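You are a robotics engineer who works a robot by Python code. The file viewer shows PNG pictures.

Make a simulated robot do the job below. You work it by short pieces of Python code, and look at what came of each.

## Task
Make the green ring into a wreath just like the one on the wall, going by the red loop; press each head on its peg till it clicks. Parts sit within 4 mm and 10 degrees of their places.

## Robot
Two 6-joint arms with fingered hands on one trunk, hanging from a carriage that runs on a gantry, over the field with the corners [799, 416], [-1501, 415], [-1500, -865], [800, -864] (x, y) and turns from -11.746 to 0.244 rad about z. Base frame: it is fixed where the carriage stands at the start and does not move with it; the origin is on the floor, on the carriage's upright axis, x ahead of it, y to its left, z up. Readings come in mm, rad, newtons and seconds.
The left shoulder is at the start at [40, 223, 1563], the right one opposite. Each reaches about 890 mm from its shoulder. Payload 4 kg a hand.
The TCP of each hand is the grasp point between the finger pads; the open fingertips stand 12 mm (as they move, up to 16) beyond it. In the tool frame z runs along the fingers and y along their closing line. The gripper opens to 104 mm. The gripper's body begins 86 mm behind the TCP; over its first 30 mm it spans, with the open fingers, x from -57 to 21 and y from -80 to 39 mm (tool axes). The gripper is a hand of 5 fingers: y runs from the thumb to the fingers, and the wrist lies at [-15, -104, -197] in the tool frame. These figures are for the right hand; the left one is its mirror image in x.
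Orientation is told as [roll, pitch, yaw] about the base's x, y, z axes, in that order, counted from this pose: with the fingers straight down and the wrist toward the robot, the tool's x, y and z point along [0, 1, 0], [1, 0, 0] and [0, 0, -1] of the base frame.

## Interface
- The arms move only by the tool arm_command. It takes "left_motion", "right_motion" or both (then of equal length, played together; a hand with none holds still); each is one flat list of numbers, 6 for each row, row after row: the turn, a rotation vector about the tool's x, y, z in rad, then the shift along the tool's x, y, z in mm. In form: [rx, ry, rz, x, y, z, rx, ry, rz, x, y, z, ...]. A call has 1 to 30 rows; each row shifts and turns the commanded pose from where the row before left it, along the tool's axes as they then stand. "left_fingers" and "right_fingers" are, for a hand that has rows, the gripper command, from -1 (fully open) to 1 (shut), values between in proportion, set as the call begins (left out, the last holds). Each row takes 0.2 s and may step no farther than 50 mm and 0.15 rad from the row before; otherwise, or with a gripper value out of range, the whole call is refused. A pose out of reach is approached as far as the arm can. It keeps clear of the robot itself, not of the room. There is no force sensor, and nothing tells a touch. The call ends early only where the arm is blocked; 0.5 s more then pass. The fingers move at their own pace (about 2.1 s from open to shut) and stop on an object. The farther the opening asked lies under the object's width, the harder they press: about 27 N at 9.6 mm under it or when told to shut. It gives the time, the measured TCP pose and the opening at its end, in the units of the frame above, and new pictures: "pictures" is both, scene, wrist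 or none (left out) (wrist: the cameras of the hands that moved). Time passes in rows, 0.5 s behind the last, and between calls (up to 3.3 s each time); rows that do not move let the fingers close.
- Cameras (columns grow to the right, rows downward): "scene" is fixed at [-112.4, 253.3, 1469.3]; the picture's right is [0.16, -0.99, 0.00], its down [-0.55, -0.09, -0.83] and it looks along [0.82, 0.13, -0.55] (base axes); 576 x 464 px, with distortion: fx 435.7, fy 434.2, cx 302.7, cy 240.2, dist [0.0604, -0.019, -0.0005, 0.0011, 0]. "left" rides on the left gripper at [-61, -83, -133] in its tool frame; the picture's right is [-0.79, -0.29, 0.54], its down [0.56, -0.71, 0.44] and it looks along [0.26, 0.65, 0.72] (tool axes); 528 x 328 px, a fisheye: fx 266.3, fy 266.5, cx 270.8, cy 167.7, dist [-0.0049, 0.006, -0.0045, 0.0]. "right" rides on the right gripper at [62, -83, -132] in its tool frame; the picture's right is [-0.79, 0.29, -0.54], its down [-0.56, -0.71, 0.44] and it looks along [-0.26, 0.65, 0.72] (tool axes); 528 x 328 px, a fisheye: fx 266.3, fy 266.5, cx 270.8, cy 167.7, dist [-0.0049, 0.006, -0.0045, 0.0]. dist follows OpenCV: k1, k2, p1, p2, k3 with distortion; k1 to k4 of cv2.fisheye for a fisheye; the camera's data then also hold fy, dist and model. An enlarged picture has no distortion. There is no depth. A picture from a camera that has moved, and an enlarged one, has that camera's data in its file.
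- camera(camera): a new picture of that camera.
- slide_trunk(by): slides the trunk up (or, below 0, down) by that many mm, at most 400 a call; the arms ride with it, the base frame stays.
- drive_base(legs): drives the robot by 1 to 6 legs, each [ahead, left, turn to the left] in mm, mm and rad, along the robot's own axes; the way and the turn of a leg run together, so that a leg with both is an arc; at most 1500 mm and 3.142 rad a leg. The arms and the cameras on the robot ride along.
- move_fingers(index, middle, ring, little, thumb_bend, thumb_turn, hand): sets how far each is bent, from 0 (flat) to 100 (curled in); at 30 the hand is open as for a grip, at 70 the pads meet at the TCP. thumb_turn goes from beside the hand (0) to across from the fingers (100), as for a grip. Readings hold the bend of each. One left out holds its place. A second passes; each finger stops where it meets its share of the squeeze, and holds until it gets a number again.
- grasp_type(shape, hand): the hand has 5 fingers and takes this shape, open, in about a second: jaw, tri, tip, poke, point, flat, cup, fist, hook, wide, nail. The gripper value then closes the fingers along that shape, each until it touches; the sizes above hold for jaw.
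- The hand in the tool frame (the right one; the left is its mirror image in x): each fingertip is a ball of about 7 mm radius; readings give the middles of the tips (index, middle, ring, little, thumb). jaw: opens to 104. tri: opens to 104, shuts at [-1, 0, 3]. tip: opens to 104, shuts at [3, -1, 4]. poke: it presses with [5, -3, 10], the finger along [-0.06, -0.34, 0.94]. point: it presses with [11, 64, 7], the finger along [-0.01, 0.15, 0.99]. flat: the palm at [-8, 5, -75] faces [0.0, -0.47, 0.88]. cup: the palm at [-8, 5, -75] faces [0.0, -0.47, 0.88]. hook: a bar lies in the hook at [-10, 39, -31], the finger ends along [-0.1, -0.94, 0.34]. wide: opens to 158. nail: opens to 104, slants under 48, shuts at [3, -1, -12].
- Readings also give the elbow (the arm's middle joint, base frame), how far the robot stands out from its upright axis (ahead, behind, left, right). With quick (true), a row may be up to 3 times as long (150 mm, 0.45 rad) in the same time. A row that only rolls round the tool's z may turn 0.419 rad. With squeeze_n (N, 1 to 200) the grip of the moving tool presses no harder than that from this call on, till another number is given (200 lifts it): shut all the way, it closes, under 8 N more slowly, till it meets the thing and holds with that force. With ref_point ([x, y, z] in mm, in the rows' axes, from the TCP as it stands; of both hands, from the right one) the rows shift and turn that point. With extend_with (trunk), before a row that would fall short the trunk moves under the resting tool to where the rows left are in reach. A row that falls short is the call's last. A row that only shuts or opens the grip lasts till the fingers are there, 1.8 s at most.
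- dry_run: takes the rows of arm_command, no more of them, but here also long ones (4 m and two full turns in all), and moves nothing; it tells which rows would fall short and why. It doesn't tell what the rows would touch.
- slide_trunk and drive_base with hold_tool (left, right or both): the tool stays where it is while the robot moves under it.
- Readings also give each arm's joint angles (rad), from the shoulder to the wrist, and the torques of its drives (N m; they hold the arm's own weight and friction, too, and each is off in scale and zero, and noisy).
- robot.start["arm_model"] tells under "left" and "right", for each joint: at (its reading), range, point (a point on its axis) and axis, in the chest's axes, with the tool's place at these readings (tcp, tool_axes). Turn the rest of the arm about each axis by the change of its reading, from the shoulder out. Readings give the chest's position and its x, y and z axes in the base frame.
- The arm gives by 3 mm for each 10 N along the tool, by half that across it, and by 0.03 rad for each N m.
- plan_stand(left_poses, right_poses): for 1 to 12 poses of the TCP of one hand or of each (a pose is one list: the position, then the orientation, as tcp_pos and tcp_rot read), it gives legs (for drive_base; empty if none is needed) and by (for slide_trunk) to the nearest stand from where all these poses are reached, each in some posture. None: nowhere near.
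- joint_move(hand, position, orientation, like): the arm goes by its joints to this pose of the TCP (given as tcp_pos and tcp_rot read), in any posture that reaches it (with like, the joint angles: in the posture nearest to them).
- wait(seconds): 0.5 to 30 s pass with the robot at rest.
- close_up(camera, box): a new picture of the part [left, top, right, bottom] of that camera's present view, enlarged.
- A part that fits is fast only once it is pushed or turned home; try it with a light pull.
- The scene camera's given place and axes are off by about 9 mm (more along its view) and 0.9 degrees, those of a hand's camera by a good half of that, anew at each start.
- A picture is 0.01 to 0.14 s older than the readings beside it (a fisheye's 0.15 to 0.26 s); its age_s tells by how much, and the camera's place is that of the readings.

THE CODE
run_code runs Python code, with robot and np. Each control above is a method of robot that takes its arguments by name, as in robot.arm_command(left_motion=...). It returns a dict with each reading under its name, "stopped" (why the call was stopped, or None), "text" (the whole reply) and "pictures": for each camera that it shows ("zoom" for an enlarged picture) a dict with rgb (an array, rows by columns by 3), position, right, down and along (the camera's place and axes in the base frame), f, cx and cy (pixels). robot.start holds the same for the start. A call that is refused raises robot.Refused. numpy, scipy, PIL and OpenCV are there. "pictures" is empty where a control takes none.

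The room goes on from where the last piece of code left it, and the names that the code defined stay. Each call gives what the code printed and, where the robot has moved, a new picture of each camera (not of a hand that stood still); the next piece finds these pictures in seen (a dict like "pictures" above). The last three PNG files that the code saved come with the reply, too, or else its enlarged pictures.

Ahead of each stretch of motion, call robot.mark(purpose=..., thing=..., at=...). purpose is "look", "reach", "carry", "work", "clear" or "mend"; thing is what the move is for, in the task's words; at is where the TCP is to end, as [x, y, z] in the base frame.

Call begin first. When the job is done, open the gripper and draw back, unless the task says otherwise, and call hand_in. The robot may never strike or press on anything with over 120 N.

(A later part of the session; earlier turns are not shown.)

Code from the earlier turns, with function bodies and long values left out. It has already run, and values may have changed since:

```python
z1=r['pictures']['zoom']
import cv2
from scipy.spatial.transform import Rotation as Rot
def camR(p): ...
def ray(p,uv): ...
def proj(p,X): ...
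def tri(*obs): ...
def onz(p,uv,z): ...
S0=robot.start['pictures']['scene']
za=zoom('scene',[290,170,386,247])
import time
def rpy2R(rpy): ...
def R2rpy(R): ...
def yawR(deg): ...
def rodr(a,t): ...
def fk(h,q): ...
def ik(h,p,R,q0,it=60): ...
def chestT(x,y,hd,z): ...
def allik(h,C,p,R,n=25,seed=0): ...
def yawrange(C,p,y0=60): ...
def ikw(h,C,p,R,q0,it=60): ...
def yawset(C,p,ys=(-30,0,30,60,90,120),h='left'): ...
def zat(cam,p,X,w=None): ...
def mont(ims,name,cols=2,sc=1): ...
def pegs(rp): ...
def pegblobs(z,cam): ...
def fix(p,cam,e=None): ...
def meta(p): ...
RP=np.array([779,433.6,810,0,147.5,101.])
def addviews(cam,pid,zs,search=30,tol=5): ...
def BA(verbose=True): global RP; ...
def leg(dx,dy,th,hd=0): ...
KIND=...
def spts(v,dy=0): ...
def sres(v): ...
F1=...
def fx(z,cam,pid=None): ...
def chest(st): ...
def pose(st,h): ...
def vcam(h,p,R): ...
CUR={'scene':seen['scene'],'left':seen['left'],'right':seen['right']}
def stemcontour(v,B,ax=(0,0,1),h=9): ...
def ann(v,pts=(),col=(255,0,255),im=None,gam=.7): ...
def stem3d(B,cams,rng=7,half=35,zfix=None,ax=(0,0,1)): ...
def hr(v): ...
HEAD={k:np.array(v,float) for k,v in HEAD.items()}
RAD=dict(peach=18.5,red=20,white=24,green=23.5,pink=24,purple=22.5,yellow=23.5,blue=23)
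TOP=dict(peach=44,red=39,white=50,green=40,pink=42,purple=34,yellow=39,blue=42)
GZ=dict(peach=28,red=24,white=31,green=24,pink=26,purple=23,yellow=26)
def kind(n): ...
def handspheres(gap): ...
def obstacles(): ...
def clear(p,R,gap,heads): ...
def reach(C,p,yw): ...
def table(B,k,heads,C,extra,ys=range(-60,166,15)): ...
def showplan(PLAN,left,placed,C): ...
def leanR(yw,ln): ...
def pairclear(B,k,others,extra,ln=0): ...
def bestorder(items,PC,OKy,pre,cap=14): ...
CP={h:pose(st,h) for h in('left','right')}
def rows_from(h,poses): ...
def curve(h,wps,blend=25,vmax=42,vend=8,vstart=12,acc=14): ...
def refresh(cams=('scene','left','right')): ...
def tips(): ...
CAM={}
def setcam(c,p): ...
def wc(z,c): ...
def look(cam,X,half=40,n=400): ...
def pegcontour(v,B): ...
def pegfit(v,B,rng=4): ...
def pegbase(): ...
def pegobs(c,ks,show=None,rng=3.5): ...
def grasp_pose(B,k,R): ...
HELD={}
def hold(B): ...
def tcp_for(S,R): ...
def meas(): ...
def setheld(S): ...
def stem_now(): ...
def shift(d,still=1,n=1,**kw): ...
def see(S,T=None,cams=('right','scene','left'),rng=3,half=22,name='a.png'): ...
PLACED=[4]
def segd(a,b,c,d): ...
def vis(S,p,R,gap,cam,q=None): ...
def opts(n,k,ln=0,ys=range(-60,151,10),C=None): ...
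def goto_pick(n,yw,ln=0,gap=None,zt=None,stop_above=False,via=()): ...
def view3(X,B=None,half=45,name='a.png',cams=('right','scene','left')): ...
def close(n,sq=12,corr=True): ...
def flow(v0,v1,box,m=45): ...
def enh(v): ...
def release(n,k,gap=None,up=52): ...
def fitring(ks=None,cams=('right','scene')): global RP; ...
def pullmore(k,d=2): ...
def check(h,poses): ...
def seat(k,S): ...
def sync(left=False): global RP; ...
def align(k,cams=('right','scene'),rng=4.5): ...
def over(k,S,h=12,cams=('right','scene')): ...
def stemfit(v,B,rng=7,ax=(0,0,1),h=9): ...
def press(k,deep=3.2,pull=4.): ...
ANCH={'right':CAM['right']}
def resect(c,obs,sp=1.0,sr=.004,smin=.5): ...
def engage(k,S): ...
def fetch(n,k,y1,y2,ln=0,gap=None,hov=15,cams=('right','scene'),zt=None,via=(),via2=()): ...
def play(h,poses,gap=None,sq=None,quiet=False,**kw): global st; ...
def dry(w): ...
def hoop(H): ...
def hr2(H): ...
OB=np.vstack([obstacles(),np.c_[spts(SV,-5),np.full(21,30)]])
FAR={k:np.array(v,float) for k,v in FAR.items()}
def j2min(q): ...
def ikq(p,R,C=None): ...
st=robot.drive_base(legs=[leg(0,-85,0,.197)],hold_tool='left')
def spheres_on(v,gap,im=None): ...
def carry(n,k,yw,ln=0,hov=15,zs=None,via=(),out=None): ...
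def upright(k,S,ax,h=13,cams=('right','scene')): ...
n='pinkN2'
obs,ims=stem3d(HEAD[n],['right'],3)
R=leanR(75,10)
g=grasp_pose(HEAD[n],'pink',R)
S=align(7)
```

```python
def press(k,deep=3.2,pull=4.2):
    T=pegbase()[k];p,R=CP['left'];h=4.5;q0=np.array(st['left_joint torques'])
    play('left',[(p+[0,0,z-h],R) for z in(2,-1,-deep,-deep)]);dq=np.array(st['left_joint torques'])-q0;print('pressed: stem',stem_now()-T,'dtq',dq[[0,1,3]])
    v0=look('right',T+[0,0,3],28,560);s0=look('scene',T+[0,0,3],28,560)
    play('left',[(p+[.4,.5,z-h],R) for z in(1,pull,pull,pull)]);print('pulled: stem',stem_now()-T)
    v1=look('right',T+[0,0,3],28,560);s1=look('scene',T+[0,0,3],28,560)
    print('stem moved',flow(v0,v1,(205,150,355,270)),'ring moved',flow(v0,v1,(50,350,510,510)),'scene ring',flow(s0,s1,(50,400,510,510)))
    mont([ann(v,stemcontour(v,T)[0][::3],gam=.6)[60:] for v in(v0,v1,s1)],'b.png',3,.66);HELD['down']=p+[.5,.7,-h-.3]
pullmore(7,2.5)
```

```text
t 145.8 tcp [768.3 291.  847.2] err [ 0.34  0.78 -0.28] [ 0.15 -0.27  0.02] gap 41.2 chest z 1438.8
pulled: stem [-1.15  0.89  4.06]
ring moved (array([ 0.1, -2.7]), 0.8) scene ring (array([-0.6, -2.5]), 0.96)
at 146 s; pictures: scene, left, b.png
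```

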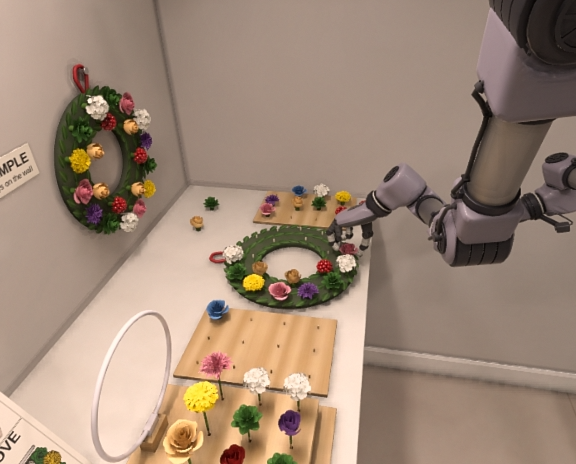

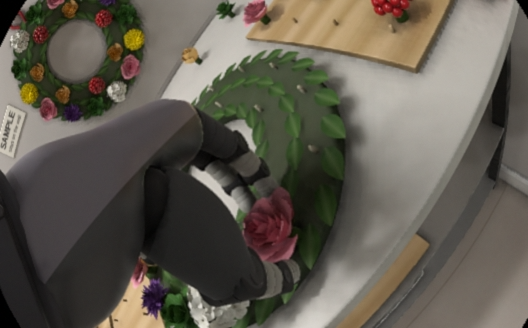

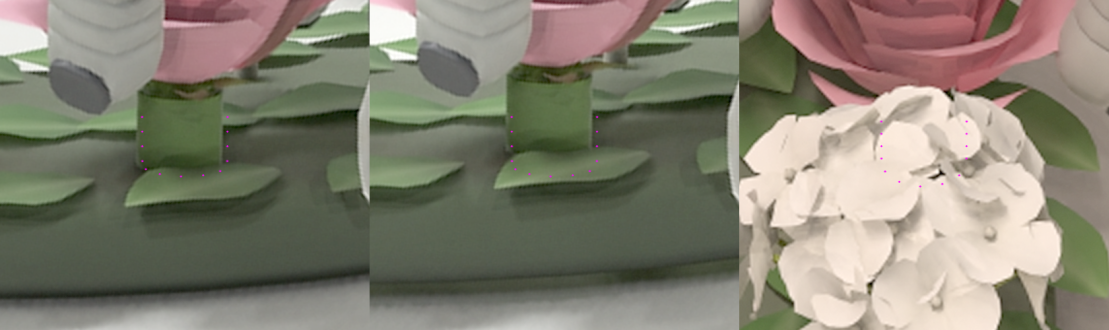

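```python
HELD['down']=HELD['down']+[.5,.5,1.4];release(n,7,gap=56,up=58);play('left',[CP['left']],quiet=True);sync(True);print(RP)
ims=[]
for m,p in FAR.items():
    obs=[]
    for c in('scene','left'):
        u=proj(wc(CUR[c],c),p+[0,0,16])
        if c=='left' and not(20<u[1]<310 and 20<u[0]<510):continue
        v=look(c,p+[0,0,16],32,260);uv,ct,s=stemfit(v,p,4);X=onz(v,uv+[0,-.3/v['mm']],p[2]);obs.append((c,X.round(1).tolist(),round(s,2)));ims.append(ann(v,ct[::2]))
    print(m,obs)
mont(ims,'a.png',7,.8)
```

```text
ring moved [-0.38 -0.23 -0.04] n 8 med res 0.05
right from anchor [ 0.14 -0.06  0.03] [-0.   -0.05 -0.06] res {14: 0.0, 20: 0.0}
left from anchor [-0.91  0.01 -0.27] [-0.05 -0.02  0.12] res {8: 0.1, 9: 0.0, 10: 0.0, 11: 0.0, 18: 0.1, 19: 0.2}
[734.6  429.22 818.71   0.48 142.89  98.01]
pinkF [('scene', [953.1, 543.3, 806.0], 0.77), ('left', [951.9, 544.6, 806.0], 0.91)]
purpleF [('scene', [1016.2, 543.2, 806.0], 0.31)]
peachF [('scene', [1003.0, 462.2, 806.0], 0.91)]
blueF [('scene', [1077.2, 471.1, 806.0], 0.11)]
whiteF [('scene', [1072.7, 402.2, 806.0], 0.33)]
greenF [('scene', [1016.0, 399.1, 806.0], 0.7)]
yellowF [('scene', [1051.8, 331.5, 806.0], 0.03)]
redF [('scene', [966.7, 321.7, 806.0], 0.06), ('left', [970.1, 327.1, 806.0], 0.59)]
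redFL [('scene', [1031.4, 262.3, 797.6], 0.53), ('left', [1031.4, 263.4, 797.6], 0.69)]
greenL [('scene', [978.1, 724.2, 797.6], 0.81), ('left', [977.7, 725.6, 797.6], 1.06)]
peachL [('scene', [858.1, 722.4, 797.6], 0.92), ('left', [857.5, 723.4, 797.6], 1.13)]
at 148 s; pictures: scene, left, a.png
```

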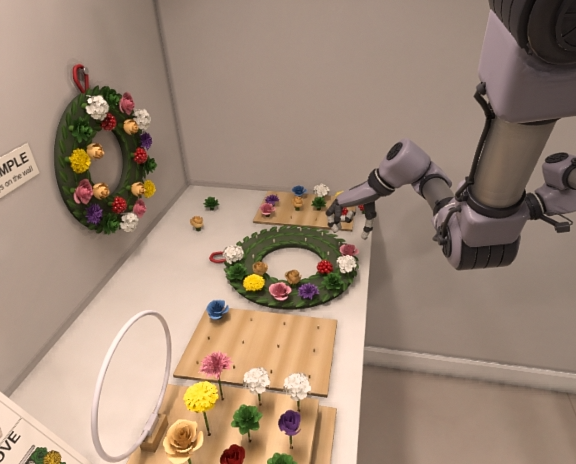

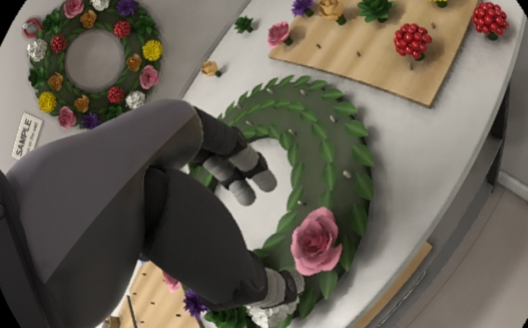

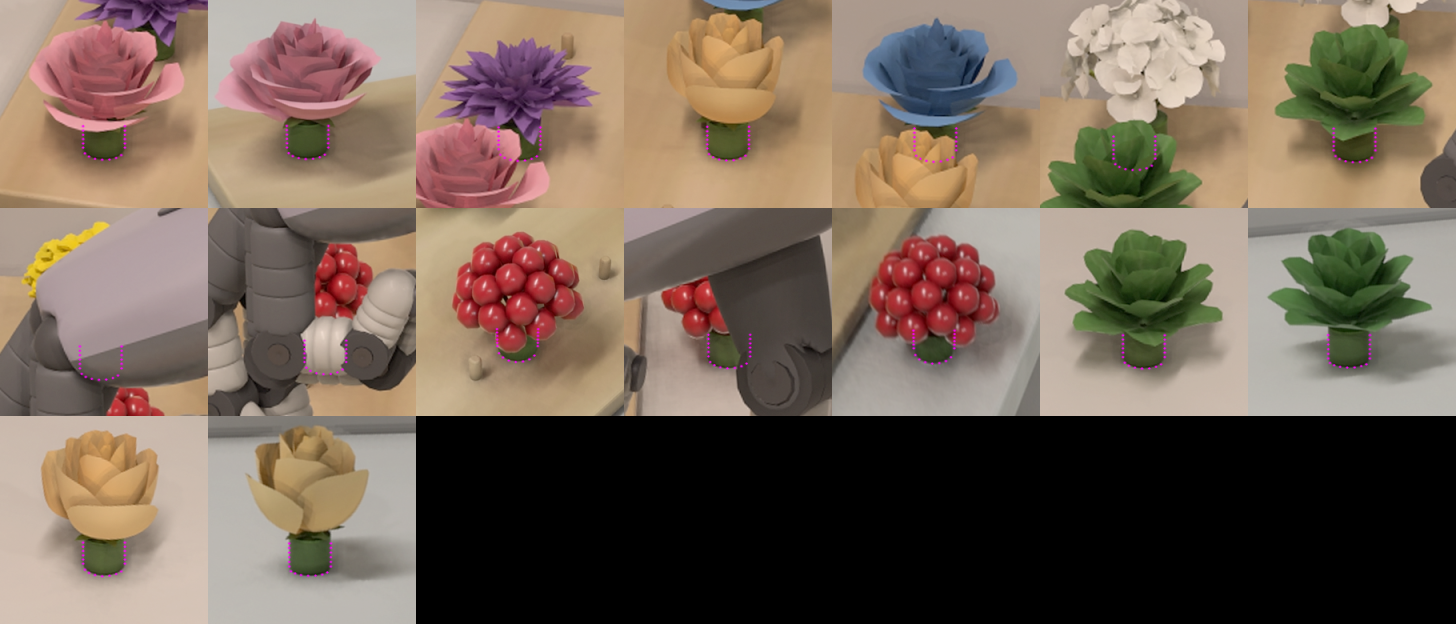

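```python
FAR=dict(pinkF=(952.7,543.5,806),purpleF=(1015.7,543.3,806),peachF=(1003,462.4,806),blueF=(1078.7,471.2,806),whiteF=(1078.8,399.2,806),greenF=(1016,399.2,806),yellowF=(1058,330.5,806),redF=(970.2,326.8,806),redFL=(1031.4,262.8,797.6),greenL=(978,724.5,797.6),peachL=(858,722.6,797.6))
HEAD.update({k:np.array(v,float) for k,v in FAR.items()})
s0=wc(S0,'scene');print('floor line',onz(s0,[(400,369),(500,382),(560,389)],0))
zz=wc(z1,'scene')
for uv in[(472,340),(445,170),(417,5)]:
    d=ray(zz,uv);print('corner',[(zz['position']+d*(y-zz['position'][1])/d[1]).round() for y in(870,875,880)])
print(tri((fx(F1['right'][0],'right',1),(219,240)),(zz,(472,340))))
v=look('scene',[1130,237,797],60,500);v2=look('left',[1100,240,797],90,500);mont([v,v2],'a.png')
```

```text
floor line [[1134.09   61.96    0.  ]
 [1138.65 -327.93    0.  ]
 [1145.97 -548.4     0.  ]]
corner [array([1144.,  870.,  791.]), array([1154.,  875.,  786.]), array([1164.,  880.,  780.])]
corner [array([1148.,  870., 1020.]), array([1159.,  875., 1016.]), array([1169.,  880., 1012.])]
corner [array([1148.,  870., 1209.]), array([1158.,  875., 1207.]), array([1168.,  880., 1204.])]
(array([1147.49,  872.26,  791.73]), [2.4, 2.4])
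at 148 s; pictures: a.png
```

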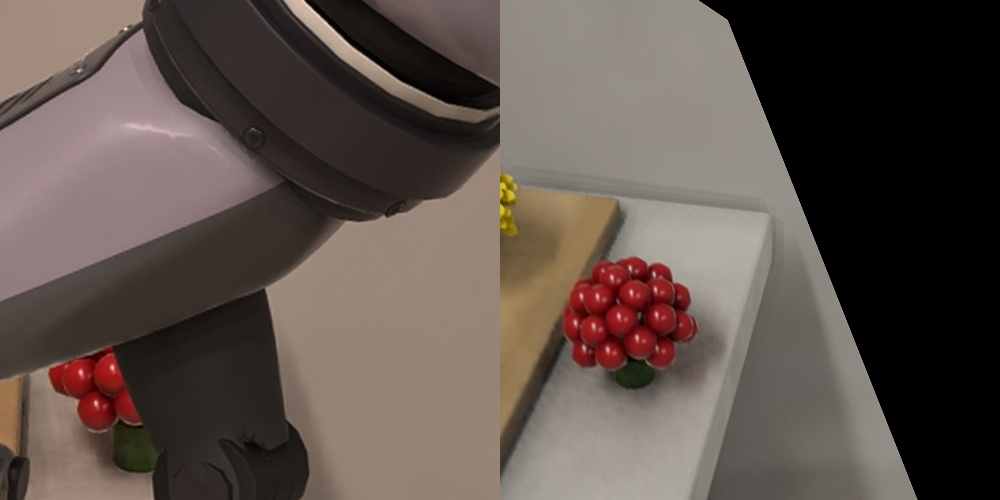

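```python
WALL=1142
def clear(p,R,gap,heads):
    S=handspheres(gap);c=p+S[:,:3]@R.T;r=S[:,3]
    d1=(np.linalg.norm(c[:,None]-OB[:,:3],axis=2)-r[:,None]-OB[:,3]).min()
    d1=min(d1,(WALL-c[:,0]-r).min(),(868-c[:,1]-r).min())
    d2=99
    for k,b in heads:
        dh=np.maximum(np.hypot(*(c[:,:2]-b[:2]).T)-RAD[k],0);dv=np.maximum(c[:,2]-b[2]-TOP[k]+6,0)
        d2=min(d2,(np.hypot(dh,dv)-r).min())
    return d1,d2
RAD['red']=18.5
YS=np.arange(-20,131,5);PB=pegbase();items=[8,9,10,11,12,13,14,18,19,20]
PC=[pairclear(PB[k],KIND[k],[(KIND[j],PB[j]) for j in items],8) for k in items]
pre=[pairclear(PB[k],KIND[k],[(KIND[j],PB[j]) for j in PLACED],8).min(0) for k in items]
for lo,hi in((-20,130),(35,125),(35,110)):
    c,o=bestorder(items,PC,[(YS>=lo)&(YS<=hi)]*10,pre);print(lo,hi,round(c,2))
    for k,cc,y in o:print('  ',k,KIND[k],cc,y)
for m in('whiteF','yellowF','redFL'):
    for ln in(0,-10,-15):print(m,ln,[int(clear(HEAD[m]+[0,0,34],leanR(y,ln),58,[])[0]) for y in range(-30,136,15)])
```

```text
-20 130 0.34
   18 peach 23 [-20, -15, -10, -5, 0, 5, 10, 15, 20]
   8 yellow 17 [70, 75, 80, 85, 90]
   9 green 30 [-20, -15, -10, -5, 0, 5, 10, 95, 100, 105, 110, 115, 120, 125, 130]
   19 red 24 [25, 30, 35, 40, 45, 50, 55, 60, 65, 70, 75]
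   10 purple 17 [120, 125, 130]
   14 red 12 [5, 10, 15, 20, 25, 30, 35, 40, 45, 50, 55]
   11 white 37 [-20, -15, -10, -5, 0, 5, 10, 15, 20, 25, 30, 35, 40, 45, 50, 55, 60, 65]
   13 green 11 [100, 105, 110, 115, 120, 125]
   20 peach 23 [80, 85, 90, 95, 100, 105, 110, 115, 120]
   12 pink 15 [15, 20, 25, 30]
35 125 0.53
   20 peach 67 [35, 40, 45, 50, 55, 60, 65, 70, 75, 80, 85, 90, 95, 100, 105, 110, 115, 120, 125]
   12 pink 12 [125]
   18 peach 6 [35, 120, 125]
   8 yellow 17 [70, 75, 80, 85, 90]
   9 green 25 [95, 100, 105, 110, 115, 120, 125]
   19 red 24 [35, 40, 45, 50, 55, 60, 65, 70, 75]
   10 purple 15 [120, 125]
   11 white 16 [50, 55, 60, 65]
   14 red 10 [35, 40, 45, 50, 55]
   13 green 11 [100, 105, 110, 115]
35 110 0.85
   18 peach 5 [35, 40]
   8 yellow 17 [70, 75, 80, 85, 90]
   9 green 22 [95, 100, 105, 110]
   19 red 24 [35, 40, 45, 50, 55, 60, 65, 70, 75]
   20 peach 51 [35, 40, 45, 50, 55, 60, 65, 70, 75, 80, 85, 90, 95, 100, 105, 110]
   12 pink 8 [35, 40]
   10 purple 6 [105, 110]
   11 white 16 [50, 55, 60, 65]
   14 red 10 [35, 40, 45, 50, 55]
   13 green 11 [100, 105, 110]
whiteF 0 [2, 8, 9, 8, 9, 14, 21, 0, -23, -43, -57, -64]
whiteF -10 [-3, 6, 9, 9, 13, 19, 26, 22, 0, -20, -36, -47]
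whiteF -15 [-6, 5, 9, 10, 15, 20, 27, 35, 12, -7, -25, -38]
yellowF 0 [23, 28, 30, 28, 30, 35, 42, 20, -3, -22, -36, -43]
yellowF -10 [17, 26, 30, 30, 34, 40, 47, 43, 21, 0, -15, -26]
yellowF -15 [14, 26, 30, 31, 36, 41, 48, 55, 33, 12, -4, -18]
redFL 0 [50, 55, 56, 55, 57, 61, 68, 47, 23, 4, -9, -17]
redFL -10 [43, 53, 56, 57, 60, 67, 74, 70, 47, 27, 11, 0]
redFL -15 [40, 52, 56, 58, 62, 68, 75, 82, 60, 39, 21, 8]
at 148 s; pictures: none, as the robot has not moved
```

```python
req=[(PB[k],ys) for k,ys in[(18,(10,)),(8,(80,)),(9,(100,)),(19,(50,)),(10,(122,)),(14,(30,)),(11,(50,)),(13,(108,)),(20,(100,)),(12,(22,))]]+[(HEAD[m],ys) for m,ys in[('greenL',(60,45,75)),('peachL',(60,80)),('redFL',(20,50,-10)),('whiteF',(57,)),('yellowF',(50,)),('purpleF',(70,))]]
t0=time.time();out=[]
for x in(540,600,660):
  for y in(-60,0,60):
    for hd in(0,.1,.2):
      for z in(1340,1400):
        C=chestT(x,y,hd,z);s=''.join('#' if any(ikq(p+[0,0,28],yawR(yw),C) is not None and ikq(p+[0,0,82],yawR(yw),C) is not None for yw in ys) else '.' for p,ys in req);out.append((s.count('#'),(x,y,hd,z),s))
for o in sorted(out,reverse=True)[:16]:print(o)
print(time.time()-t0)
```

```text
(14, (600, 0, 0.1, 1400), '#.###.##########')
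(14, (540, -60, 0.2, 1400), '#.########.#####')
(14, (540, -60, 0.1, 1400), '#####.####.#####')
(13, (660, -60, 0.2, 1400), '#.###.###.######')
(13, (600, -60, 0.2, 1400), '#.###.####.#####')
(13, (600, -60, 0.1, 1400), '#####.###..#####')
(13, (540, 0, 0.1, 1400), '#.###.####.#####')
(13, (540, 0, 0, 1400), '#.##..##########')
(13, (540, -60, 0, 1400), '#####.###..#####')
(12, (660, 0, 0.1, 1400), '..###.###.######')
(12, (660, -60, 0.1, 1400), '.####.#.#.######')
(12, (600, 0, 0, 1400), '#.##..###.######')
(12, (600, -60, 0.2, 1340), '#.##..###.######')
(12, (540, 0, 0.1, 1340), '#.##..###.######')
(12, (540, -60, 0.2, 1340), '#.##..####.#####')
(12, (540, -60, 0.1, 1340), '####..###..#####')
16.005619764328003
at 148 s; pictures: none, as the robot has not moved
```

```python
req=[(PB[k],ys) for k,ys in[(18,((10,0),(20,0))),(8,((75,0),(75,-10))),(9,((100,0),(5,0))),(19,((50,0),)),(10,((122,0),(122,-10))),(14,((30,0),(50,0))),(11,((50,0),)),(13,((105,0),)),(20,((100,0),)),(12,((22,0),))]]+[(HEAD[m],ys) for m,ys in[('greenL',((55,0),(45,0),(70,0))),('peachL',((60,0),(80,0))),('redFL',((20,0),(-10,0))),('whiteF',((57,0),)),('yellowF',((50,0),)),('purpleF',((70,0),))]]
t0=time.time();out=[]
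for x in(560,590,620,650):
  for y in(-50,-30,-10,10):
    for hd in(.05,.12,.2):
      for z in(1385,1410,1435):
        C=chestT(x,y,hd,z)
        if not any(ikq(HEAD['greenL']+[0,0,28],yawR(yw),C) is not None for yw in(45,55,70)):continue
        s=''.join('#' if any(ikq(p+[0,0,28],leanR(*yw),C) is not None and ikq(p+[0,0,80],leanR(*yw),C) is not None for yw in ys) else '.' for p,ys in req);out.append((s.count('#'),(x,y,hd,z),s))
for o in sorted(out,reverse=True)[:20]:print(o)
print(time.time()-t0)
```

```text
(15, (620, -10, 0.12, 1435), '#.##############')
(15, (590, 10, 0.05, 1435), '#.##############')
(15, (560, 10, 0.05, 1410), '#.##############')
(14, (650, -10, 0.2, 1435), '#.############.#')
(14, (650, -10, 0.12, 1435), '#.###.##########')
(14, (650, -30, 0.05, 1435), '#####.###.######')
(14, (650, -50, 0.12, 1410), '#####.###.######')
(14, (620, 10, 0.12, 1435), '#.############.#')
(14, (620, 10, 0.05, 1435), '#.###.##########')
(14, (620, -10, 0.2, 1410), '#.############.#')
(14, (620, -10, 0.12, 1410), '#.###.##########')
(14, (620, -10, 0.05, 1435), '#.###.##########')
(14, (620, -30, 0.12, 1410), '#.###.##########')
(14, (620, -30, 0.05, 1410), '#####.###.######')
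(14, (620, -50, 0.12, 1385), '#####.###.######')
(14, (590, 10, 0.12, 1435), '#.############.#')
(14, (590, 10, 0.12, 1410), '#.############.#')
(14, (590, 10, 0.05, 1410), '#.###.##########')
(14, (590, -10, 0.2, 1385), '#.############.#')
(14, (590, -10, 0.12, 1410), '#.###.##########')
24.66571807861328
at 148 s; pictures: none, as the robot has not moved
```

```python
def ys_ok(C,p,ln=0): return ''.join('#' if ikq(p+[0,0,28],leanR(y,ln),C) is not None and ikq(p+[0,0,80],leanR(y,ln),C) is not None else '.' for y in range(-20,131,15))
print(list(range(-20,131,15)))
for sd in[(575,-85,.197,1438),(590,-70,.197,1438),(590,-75,.15,1438)]:
    C=chestT(*sd);print(sd,{k:ys_ok(C,PB[k]) for k in(18,8,9,19,10)},{m:ys_ok(C,HEAD[m]) for m in('peachF','yellowF','greenF','redF','redFL','purpleF')})
for sd in[(590,40,.197,1438),(590,60,.12,1438),(590,80,.12,1438)]:
    C=chestT(*sd);print(sd,{k:ys_ok(C,PB[k]) for k in(14,11,13,20,12)},{m:ys_ok(C,HEAD[m]) for m in('redF','whiteF','greenL','peachL','pinkF')})
```

```text
[-20, -5, 10, 25, 40, 55, 70, 85, 100, 115, 130]
(575, -85, 0.197, 1438) {18: '###########', 8: '###########', 9: '###########', 19: '###########', 10: '###########'} {'peachF': '#########..', 'yellowF': '#########..', 'greenF': '##########.', 'redF': '###########', 'redFL': '#####......', 'purpleF': '..#####....'}
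(590, -70, 0.197, 1438) {18: '###########', 8: '###########', 9: '###########', 19: '###########', 10: '###########'} {'peachF': '##########.', 'yellowF': '##########.', 'greenF': '###########', 'redF': '###########', 'redFL': '####.......', 'purpleF': '.#######...'}
(590, -75, 0.15, 1438) {18: '###########', 8: '###########', 9: '###########', 19: '###########', 10: '###########'} {'peachF': '##########.', 'yellowF': '##########.', 'greenF': '###########', 'redF': '###########', 'redFL': '#####.....#', 'purpleF': '.#######...'}
(590, 40, 0.197, 1438) {14: '..#########', 11: '###########', 13: '###########', 20: '###########', 12: '###########'} {'redF': '##.........', 'whiteF': '######..#..', 'greenL': '...####....', 'peachL': '.##########', 'pinkF': '###########'}
(590, 60, 0.12, 1438) {14: '..#########', 11: '###########', 13: '...########', 20: '###########', 12: '###########'} {'redF': '##.........', 'whiteF': '##########.', 'greenL': '..#######..', 'peachL': '###########', 'pinkF': '###########'}
(590, 80, 0.12, 1438) {14: '..#########', 11: '###########', 13: '..#########', 20: '###########', 12: '###########'} {'redF': '#..........', 'whiteF': '#####....#.', 'greenL': '.########..', 'peachL': '###########', 'pinkF': '###########'}
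at 148 s; pictures: none, as the robot has not moved
```

```python
robot.mark(purpose='reach',thing='peach head',at=[float(x) for x in HEAD['peachF']+[0,0,33]])
c0=chest(st)[0];st=robot.drive_base(legs=[leg(240,37,0,.197)]);print(st['stopped'],st['time'],st['left_tcp_pos'],st['left_tcp_rot'],st['chest position'],st['right_tcp_pos'],st['right_tcp_rot'],st['robot x, y, heading'])
dc=chest(st)[0]-c0;CP['left']=(CP['left'][0]+dc*[1,1,0],CP['left'][1]);print(meas()[0]-CP['left'][0],np.degrees(Rot.from_matrix(meas()[1]@CP['left'][1].T).as_rotvec()))
refresh();ANCH['right']=(CAM['right'][0]+dc*[1,1,0],CAM['right'][1]);CAM['right']=ANCH['right'];n='peachF';opts(n,18,ys=range(-20,141,10))
```

```text
None 149.9 [1011.3, 328.4, 900.1] [0.172, -0.001, 1.225] [584.9, -78.8, 1438.8] [1052.0, 36.2, 864.8] [-0.001, -0.486, 1.748] [583.6, -79.1, 0.201]
[-0.26 -1.12  0.02] [ 0.   -0.16  0.19]
yaw    -20 -10   0  10  20  30  40  50  60  70  80  90 100 110 120 130 140 
pick    12  11  12  13  11  11  13  16  15  11   7   4   3   4   6   9x 14x
tall    83  90  91  90  90  91  93  96  99  84  67  52  38  27  18  12  10 
place   15  20  23  18  13   8   3  -1  -4  -6  -7  -6  -4   0   4   9  14x
scene    6   2  -5  -2   3   6   9  12  15  18  21  22  19  16  12   8   5
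at 150 s; pictures: scene, right, left
```

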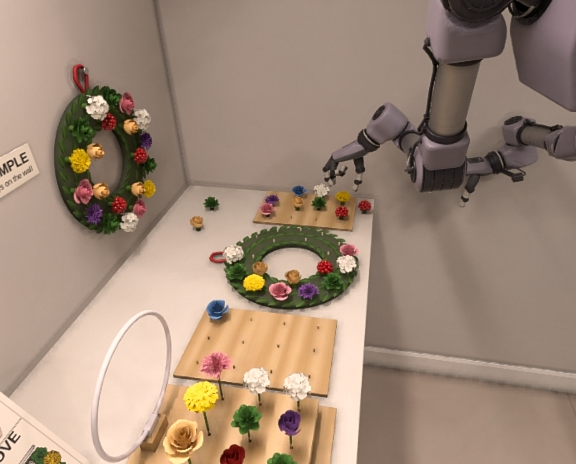

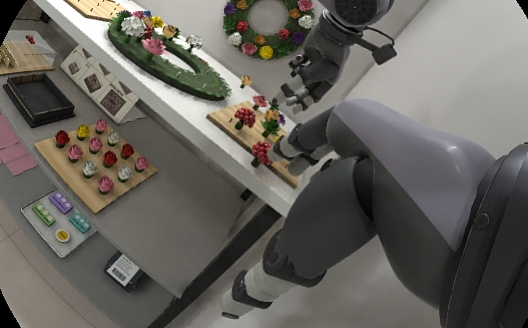

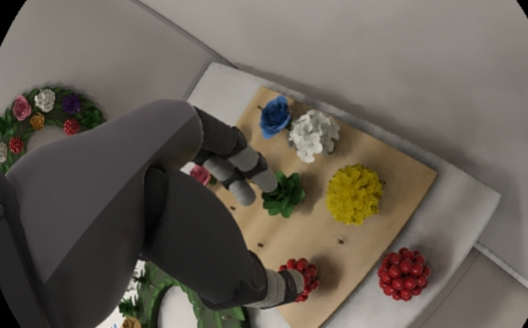

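```python
OFF=np.array([.2,.2,0]);goto_pick(n,50,0,gap=49,zt=895);sync();view3(HEAD[n]+[0,0,25],HEAD[n])
```

```text
ok rows 7 margin 0.33 j6 0.80 dq 0.19 arm 91 clear [62.9  15.66] own 5.9
t 151.8 tcp [1003.1  460.8  839.2] err [-0.34 -1.39  0.2 ] [-0.13  0.11  0.13] gap 47.9 chest z 1438.8
ring moved [-0.01  0.03 -0.02] n 8 med res 0.04
right from anchor [-0.73  0.02 -0.35] [ 0.01 -0.01  0.03] res {8: 0.0, 9: 0.1, 10: 0.1, 11: 0.2, 14: 0.0, 19: 0.1, 20: 0.1}
at 152 s; pictures: scene, left, a.png
```

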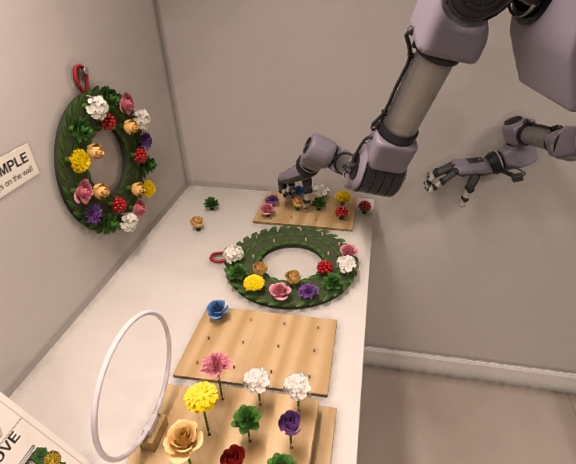

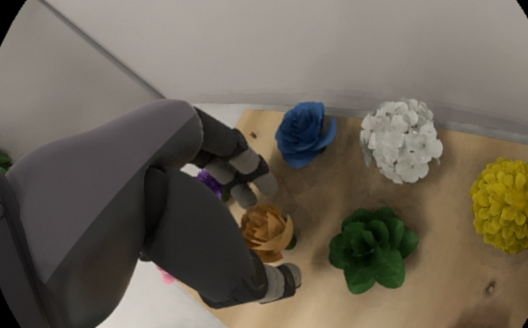

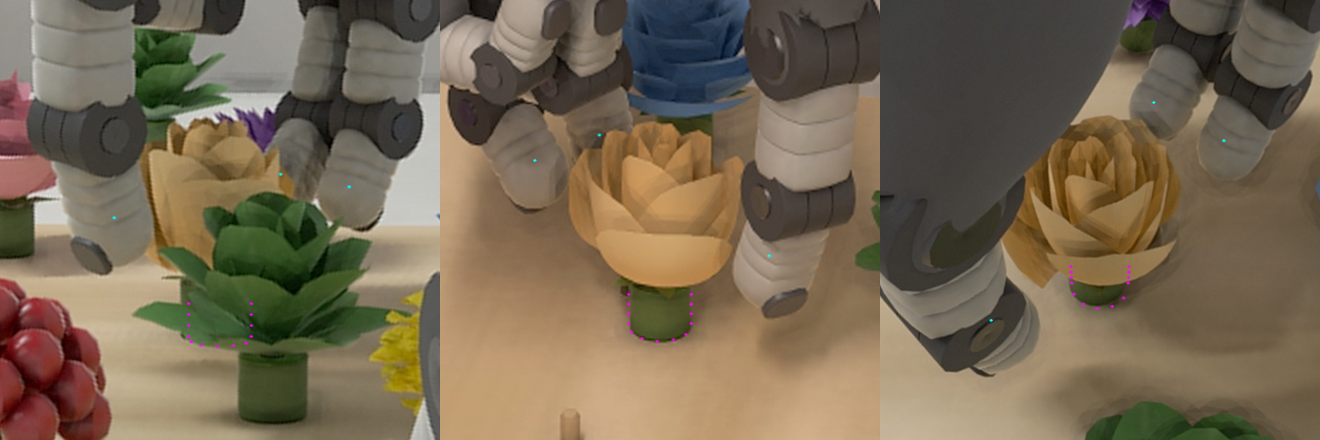

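```python
HEAD[n]=HEAD[n]+[-.8,0,0];close(n);assert 28<st['left_finger_gap']<38
setheld(HEAD[n]+[0,0,.7]);carry(n,18,15,0,hov=19);sync(True);S=align(18,('right','left'))
```

```text
t 153.6 tcp [1003.2  460.8  839.1] err [-0.24 -1.39  0.1 ] [-0.13  0.11  0.13] gap 31.4 chest z 1438.8
[[-7.1, 20.7, 4.6], [10.2, 21.5, 4.9], [0.2, -25.0, 3.4]]
ok rows 10 margin 0.49 j6 0.65 dq 0.16 arm 151 z 845 clear [99.94 16.56] 11.4
t 156.4 tcp [777.4 336.9 864.7] err [-0.14 -2.31 -0.71] [ 0.09 -0.1   0.3 ] gap 31.4 chest z 1438.8
ring moved [ 0.02 -0.02  0.01] n 7 med res 0.04
right from anchor [-0.5   0.14 -0.15] [ 0.02 -0.    0.06] res {8: 0.1, 9: 0.1, 10: 0.1, 11: 0.2, 14: 0.0, 19: 0.1, 20: 0.1}
left from anchor [ 0.56 -0.13 -1.22] [-0.02  0.05 -0.1 ] res {8: 0.1, 18: 2.6}
   right stem [-1.  -1.9] 0.94 peg [0.02 0.86] 0.4
   left stem [-1.3 -1. ] 0.45 peg [-0.02  2.3 ] 0.56
stem-peg [-1.61 -1.96 20.36] vs reading [-1.23  0.54  2.07] res [ 0.16  0.   -0.02  0.28]
at 156 s; pictures: scene, left, a.png
```

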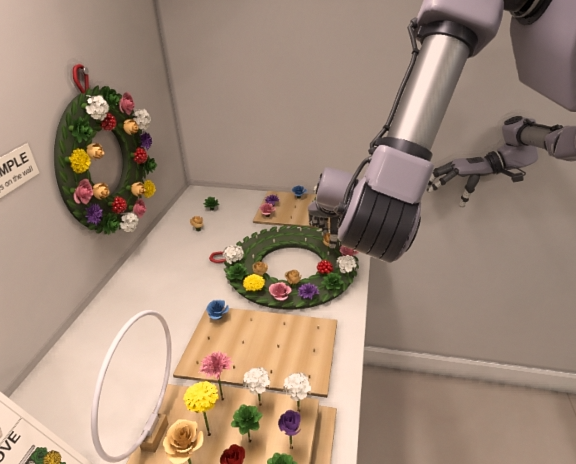

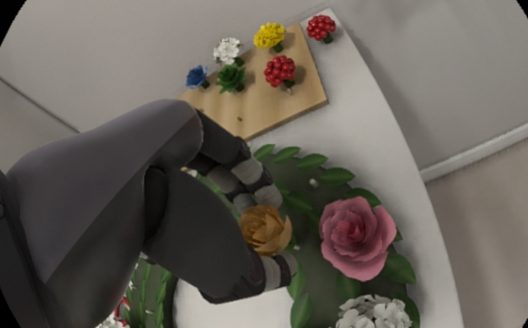

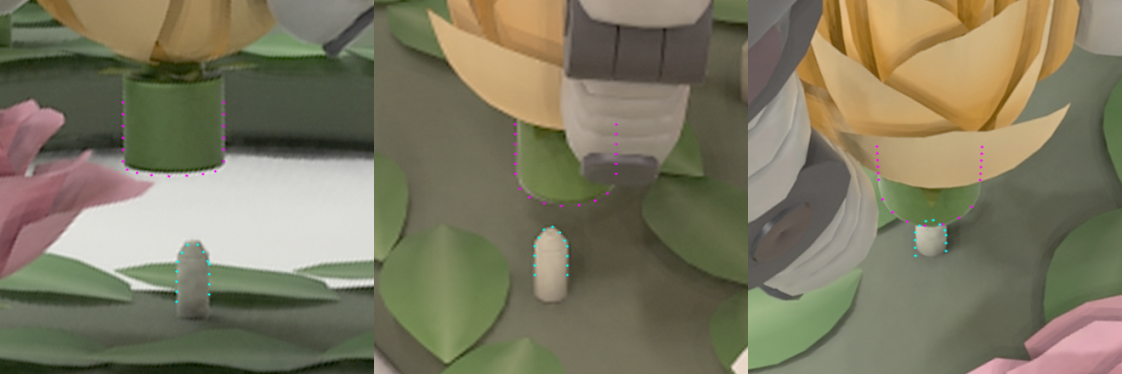

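```python
seat(18,S+[0,-.1,.2])
```

```text
t 158.7 tcp [778.2 339.9 850.8] err [-0.95 -1.36  1.45] [ 0.09 -0.1   0.3 ] gap 31.1 chest z 1438.8
engage: give [-0.81  0.94  2.16] stem [-0.81  0.94  6.66] dtq [-0.58  0.7   0.12]
t 159.5 tcp [779.  339.2 844.9] err [-0.15 -2.06  3.25] [ 0.13 -0.26  0.18] gap 31.5 chest z 1438.9
pressed: stem [-0.01  0.24  0.76] dtq [-0.1  -0.89 -3.8 ]
t 160.4 tcp [777.8 340.7 847.9] err [-1.75 -1.06 -1.15] [-0.06 -0.01  0.3 ] gap 30.9 chest z 1438.8
pulled: stem [-1.21  1.74  3.76]
stem moved (array([-0.6, -2.4]), 0.97) ring moved (array([-1.5, -3.1]), 0.76) scene ring (array([-1.3, -1.4]), 0.97)
at 160 s; pictures: scene, left, b.png
```

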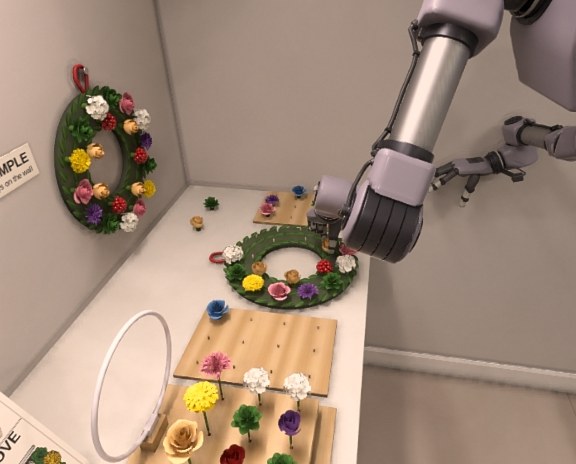

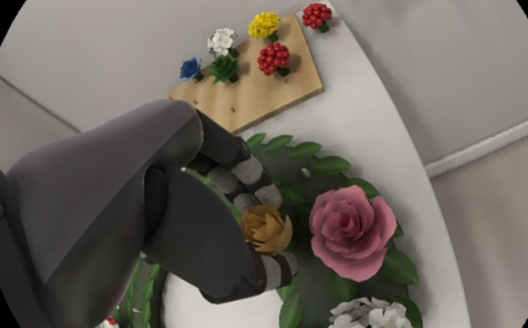

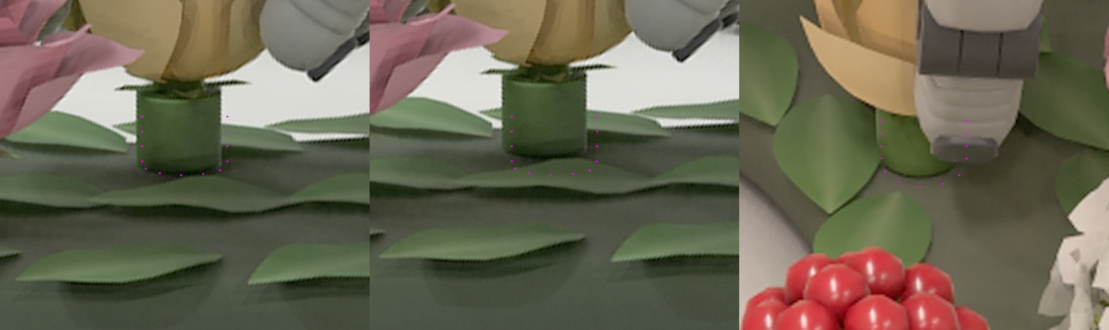

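```python
release(n,18,gap=45);sync();n='yellowF';ims=[]
for m in('yellowF','greenF','redF','redFL','whiteF'):
    print(m,HEAD[m]);obs,im=stem3d(HEAD[m],['right','scene'],4);print('  ',tri(*obs));ims+=im
mont(ims,'a.png',5,.7);opts(n,8,ys=range(-20,111,10))
```

```text
ring moved [-1.79  0.48 -0.35] n 5 med res 0.05
right from anchor [-0.5   0.19 -0.14] [ 0.04 -0.01  0.07] res {8: 0.1, 9: 0.1, 10: 0.1, 11: 0.2, 14: 0.1, 19: 0.1, 20: 0.1}
yellowF [1058.   330.5  806. ]
   right off [-4.3   4.15] score 0.03
   scene off [-4.3  -4.15] score 0.01
   (array([1056.25,  333.61,  805.68]), [5.3, 5.3])
greenF [1016.   399.2  806. ]
   right off [-1.6  -0.95] score 1.11
   scene off [0.45 0.55] score 0.05
   (array([1014.23,  398.58,  806.83]), [0.4, 0.4])
redF [970.2 326.8 806. ]
   right off [-1.2 -0.4] score 1.08
   scene off [3.75 2.15] score 0.02
   (array([968.63, 323.31, 806.17]), [1.4, 1.4])
redFL [1031.4  262.8  797.6]
   right off [-0.85  0.  ] score 1.02
   scene off [-3.95 -3.85] score 0.03
   (array([1031.88,  265.98,  798.86]), [2.6, 2.6])
whiteF [1078.8  399.2  806. ]
   right off [4.3 4.3] score 0.06
   scene off [3.05 2.9 ] score 0.05
   (array([1082.56,  396.64,  801.5 ]), [0.6, 0.6])
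yaw    -20 -10   0  10  20  30  40  50  60  70  80  90 100 110 
pick    19  19  17  15  14   8   3   0   0   0   0   0   1   4 
tall    28  29  31  29  30  31  34  37  42  29  12  -3 -16 -27 
place   -8  -4   0   0  -2  -2   0   3   8  13  17  12   6   0 
scene  -16 -19  -8   0   2   6  11  15  19  22  25  24  23  19
at 162 s; pictures: scene, left, a.png
```

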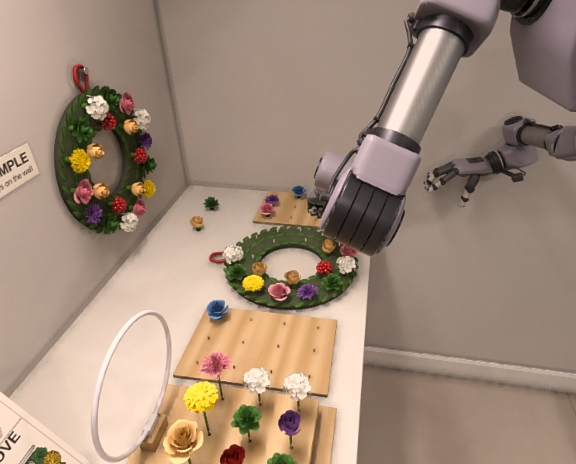

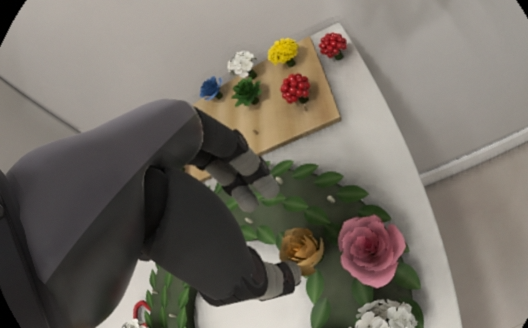

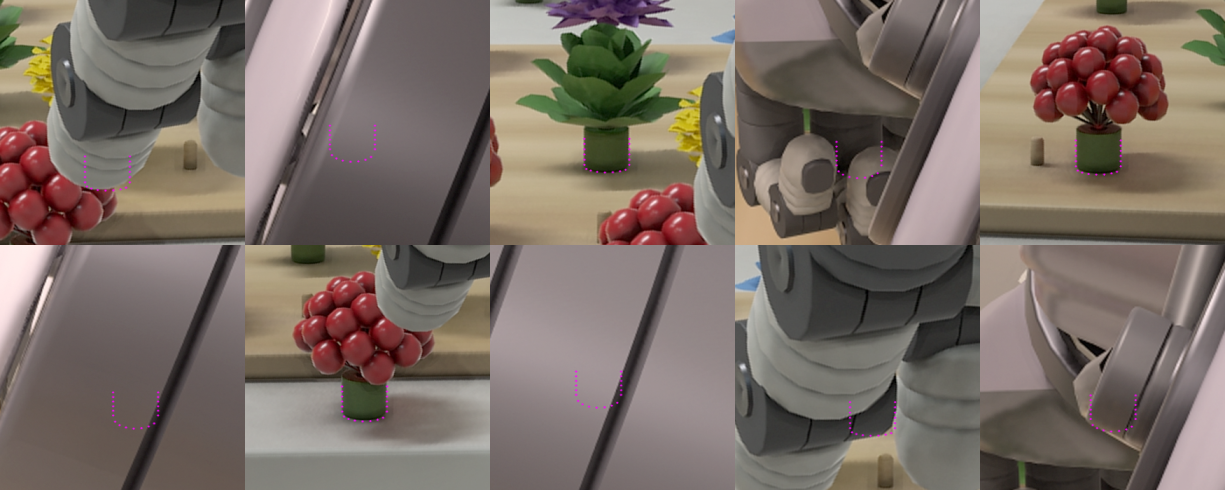

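```python
def lookimg(z,cam,X,half=32,n=300):
    X=np.array(X,float);a=X-z['position'];D=np.linalg.norm(a);a/=D;r=np.cross(a,[0,0,1]);r/=np.linalg.norm(r);d=np.cross(a,r)
    v=dict(position=z['position'],right=r,down=d,along=a,f=n/2/half*D,cx=(n-1)/2,cy=(n-1)/2,X=X,cam=cam,mm=2*half/n)
    K=lambda p:np.array([[p['f'],0,p['cx']],[0,p['f'],p['cy']],[0,0,1]])
    v['rgb']=cv2.warpPerspective(z['rgb'],K(v)@camR(v).T@camR(z)@np.linalg.inv(K(z)),(n,n),flags=cv2.INTER_CUBIC);return v
ims=[]
for m in('yellowF','redF','greenF','redFL'):
    p=HEAD[m];v=lookimg(wc(za,'scene'),'scene',p+[0,0,16]);uv,ct,s=stemfit(v,p,4);print(m,p,onz(v,uv+[0,-.3/v['mm']],p[2]),s);ims.append(ann(v,ct[::2]))
mont(ims,'a.png',4,.8)
```

```text
yellowF [1058.   330.5  806. ] [1057.75  331.19  806.  ] 0.897288729250431
redF [970.2 326.8 806. ] [971.89 326.21 806.  ] 0.5476538248515378
greenF [1016.   399.2  806. ] [1016.51  399.16  806.  ] 0.7381757097111807
redFL [1031.4  262.8  797.6] [1031.7  262.7  797.6] 0.9341541146238644
at 162 s; pictures: a.png
```

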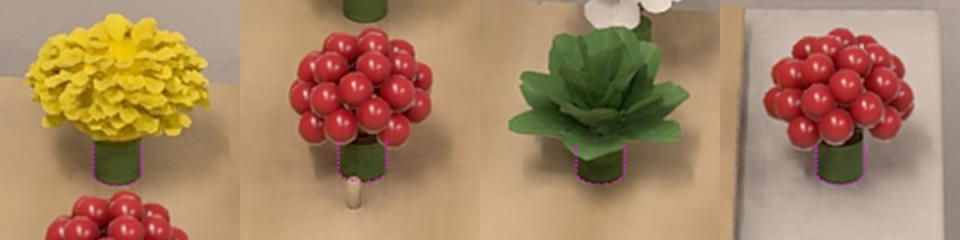

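```python
HEAD[n]=np.array([1057.2,331,806]);OFF=np.array([-.5,-1,.2]);S=fetch(n,8,14,80,gap=57,hov=16)
```

```text
ok rows 11 margin 0.47 j6 0.75 dq 0.13 arm 122 clear [29.1  14.16] own 3.4
t 164.9 tcp [1056.5  329.8  839.8] err [-1.71 -1.81  2.  ] [-0.14 -0.39  0.15] gap 55.0 chest z 1438.8
t 166.0 tcp [1057.9  329.7  837.6] err [-1.16 -2.48  1.06] [-0.08 -0.38  0.32] gap 40.0 chest z 1438.8
[[-8.4, 25.8, 4.1], [9.7, 26.7, 4.2], [-0.4, -30.1, 2.7]]
ok rows 13 margin 0.33 j6 0.82 dq 0.17 arm 121 z 855 clear [34.56 15.64] 9.2
t 169.1 tcp [823.2 318.4 863.6] err [-0.95 -0.91  2.69] [ 0.2  -0.21  0.21] gap 40.1 chest z 1438.8
ring moved [ 0.01 -0.01  0.01] n 7 med res 0.03
right from anchor [-0.51  0.11 -0.4 ] [0.01 0.06 0.04] res {8: 0.1, 9: 0.1, 10: 0.1, 11: 0.2, 19: 0.1, 20: 0.0}
   right stem [-2.9  0.8] 1.11 peg [-0.02  0.06] 0.69
   scene stem [-0.65  2.8 ] 0.71 peg [0.02 0.02] 0.69
stem-peg [-3.64  0.43 17.98] vs reading [-3.17  0.34 -0.71] res [ 0.13 -0.04  0.09 -0.03]
at 169 s; pictures: scene, left, b.png, a.png
```

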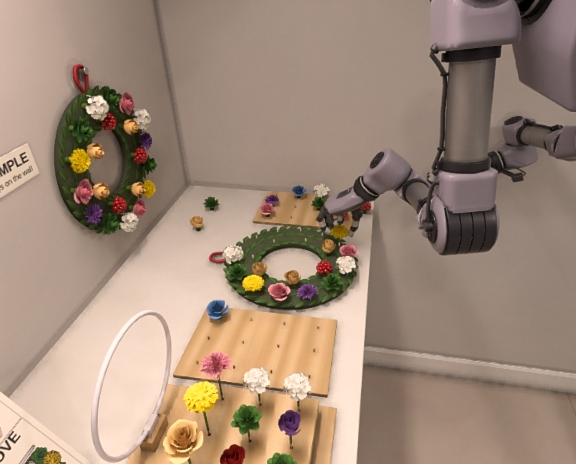

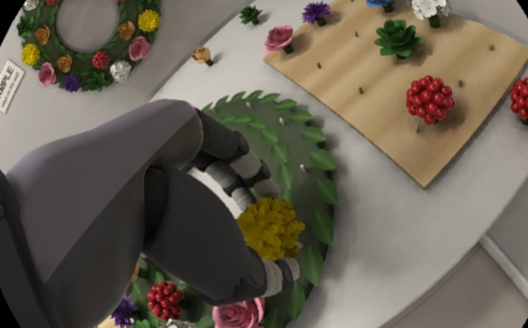

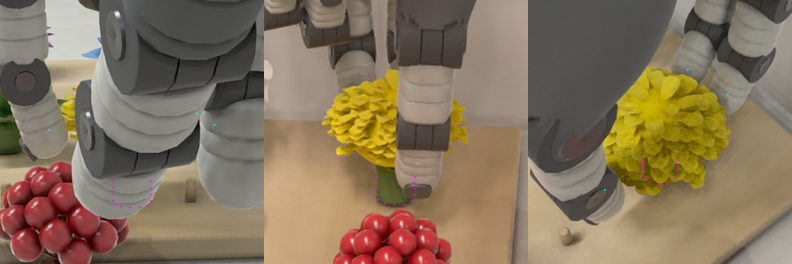

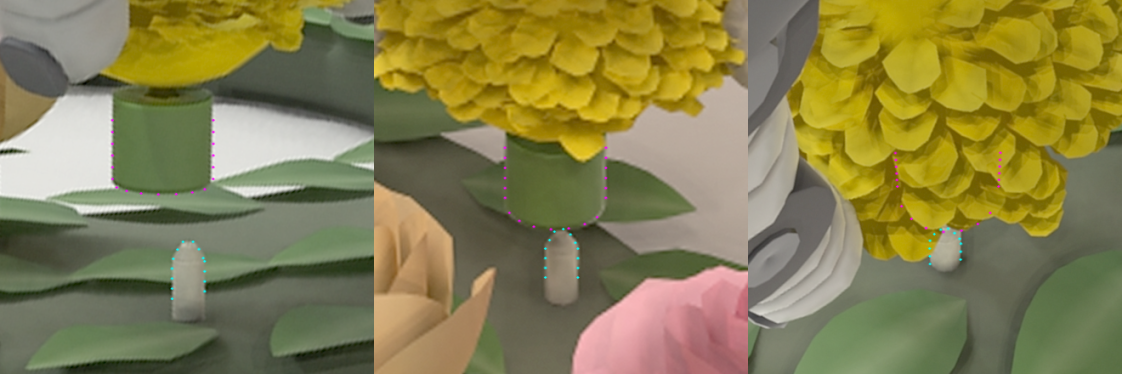

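```python
def engage(k,S):
    T=pegbase()[k];setheld(S);p,R=CP['left'];d=T-S;h=-d[2];e0=meas()[0]-p;q0=np.array(st['left_joint torques'])
    robot.mark(purpose='work',thing=KIND[k]+' head onto its peg',at=[float(x) for x in p+d])
    zs=[13,11,9,7,4.5] if h>14 else [min(h-.5,11.7),9.7,7,4.5]
    zs=[z for z in(36,28,21.5,16.5) if z<h-2.5]+zs
    if np.hypot(*d[:2])>2.5 and h<=19:zs=[(h+zs[0])/2]+zs
    play('left',[(p+[d[0],d[1],z-h],R) for z in zs]);e=meas()[0]-CP['left'][0]-e0;dq=(np.array(st['left_joint torques'])-q0)
    print('engage: give',e,'stem',stem_now()-T,'dtq',dq[[0,1,3]]);return e[2]<3 and dq[3]>-1.3
seat(8,S+[-.1,0,0])
```

```text
t 170.6 tcp [826.7 317.  847.6] err [-1.19 -1.88  0.17] [ 0.21 -0.15  0.1 ] gap 40.1 chest z 1438.8
engage: give [-0.24 -0.97 -2.52] stem [-0.24 -0.97  1.98] dtq [ 0.84  0.57 -0.62]
t 171.8 tcp [827.5 319.9 844.2] err [-0.39  1.02  4.47] [ 0.3  -0.29 -0.02] gap 40.5 chest z 1438.9
pressed: stem [ 0.56  1.93 -1.42] dtq [-2.07 -0.7  -4.44]
t 172.7 tcp [826.6 316.9 847. ] err [-1.69 -2.48 -0.13] [ 0.08 -0.19  0.04] gap 39.5 chest z 1438.7
pulled: stem [-0.34 -1.07  1.38]
stem moved (array([-0.1, -1. ]), 0.82) ring moved (array([-0.1, -1. ]), 0.94) scene ring (array([ 0.3, -0.6]), 0.99)
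at 173 s; pictures: scene, left, b.png
```

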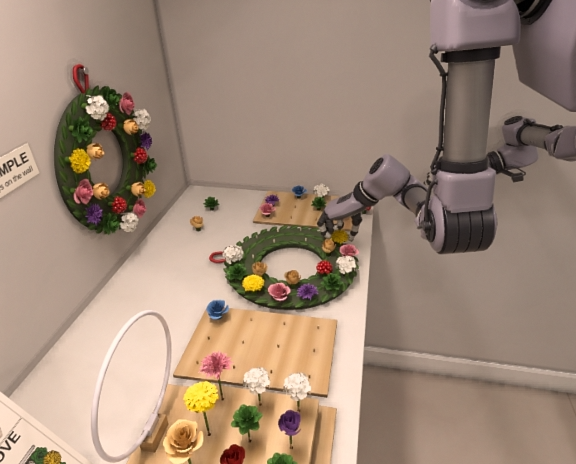

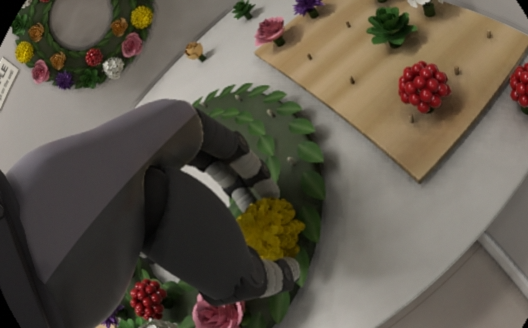

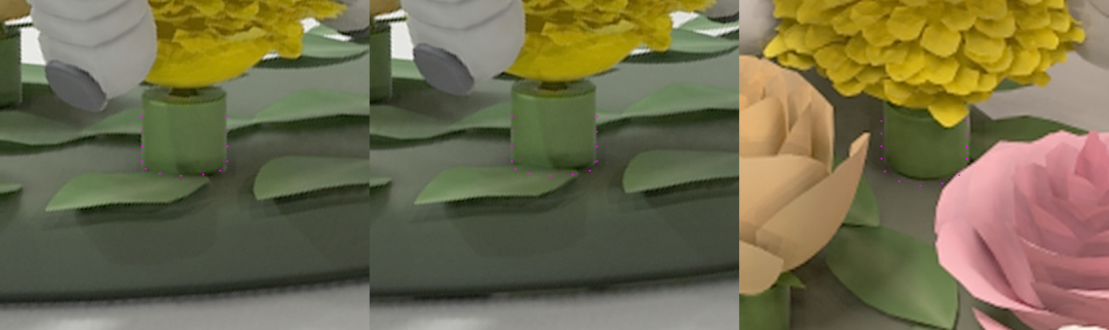

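```python
HELD['down']=HELD['down']+[0,0,1];release(n,8,gap=53);n='greenF';HEAD[n]=np.array([1015.6,399.2,806]);opts(n,9,ys=range(-20,141,10))
```

```text
yaw    -20 -10   0  10  20  30  40  50  60  70  80  90 100 110 120 130 140 
pick    -8  -8  -5  -8  -8  -5   0   5  11  18  25  29  34  27  21  15x  8x
tall    71  72  73  72  72  74  76  80  85  71  54  39  25  14   6   0  -2 
place   30  24  18  12   7   2   0  -2  -1   1   5  10  16  22  24  24  23x
scene   -7 -13 -10  -2   0   5   9  13  17  20  23  24  23  19  15  11   6
at 174 s; pictures: scene, left
```

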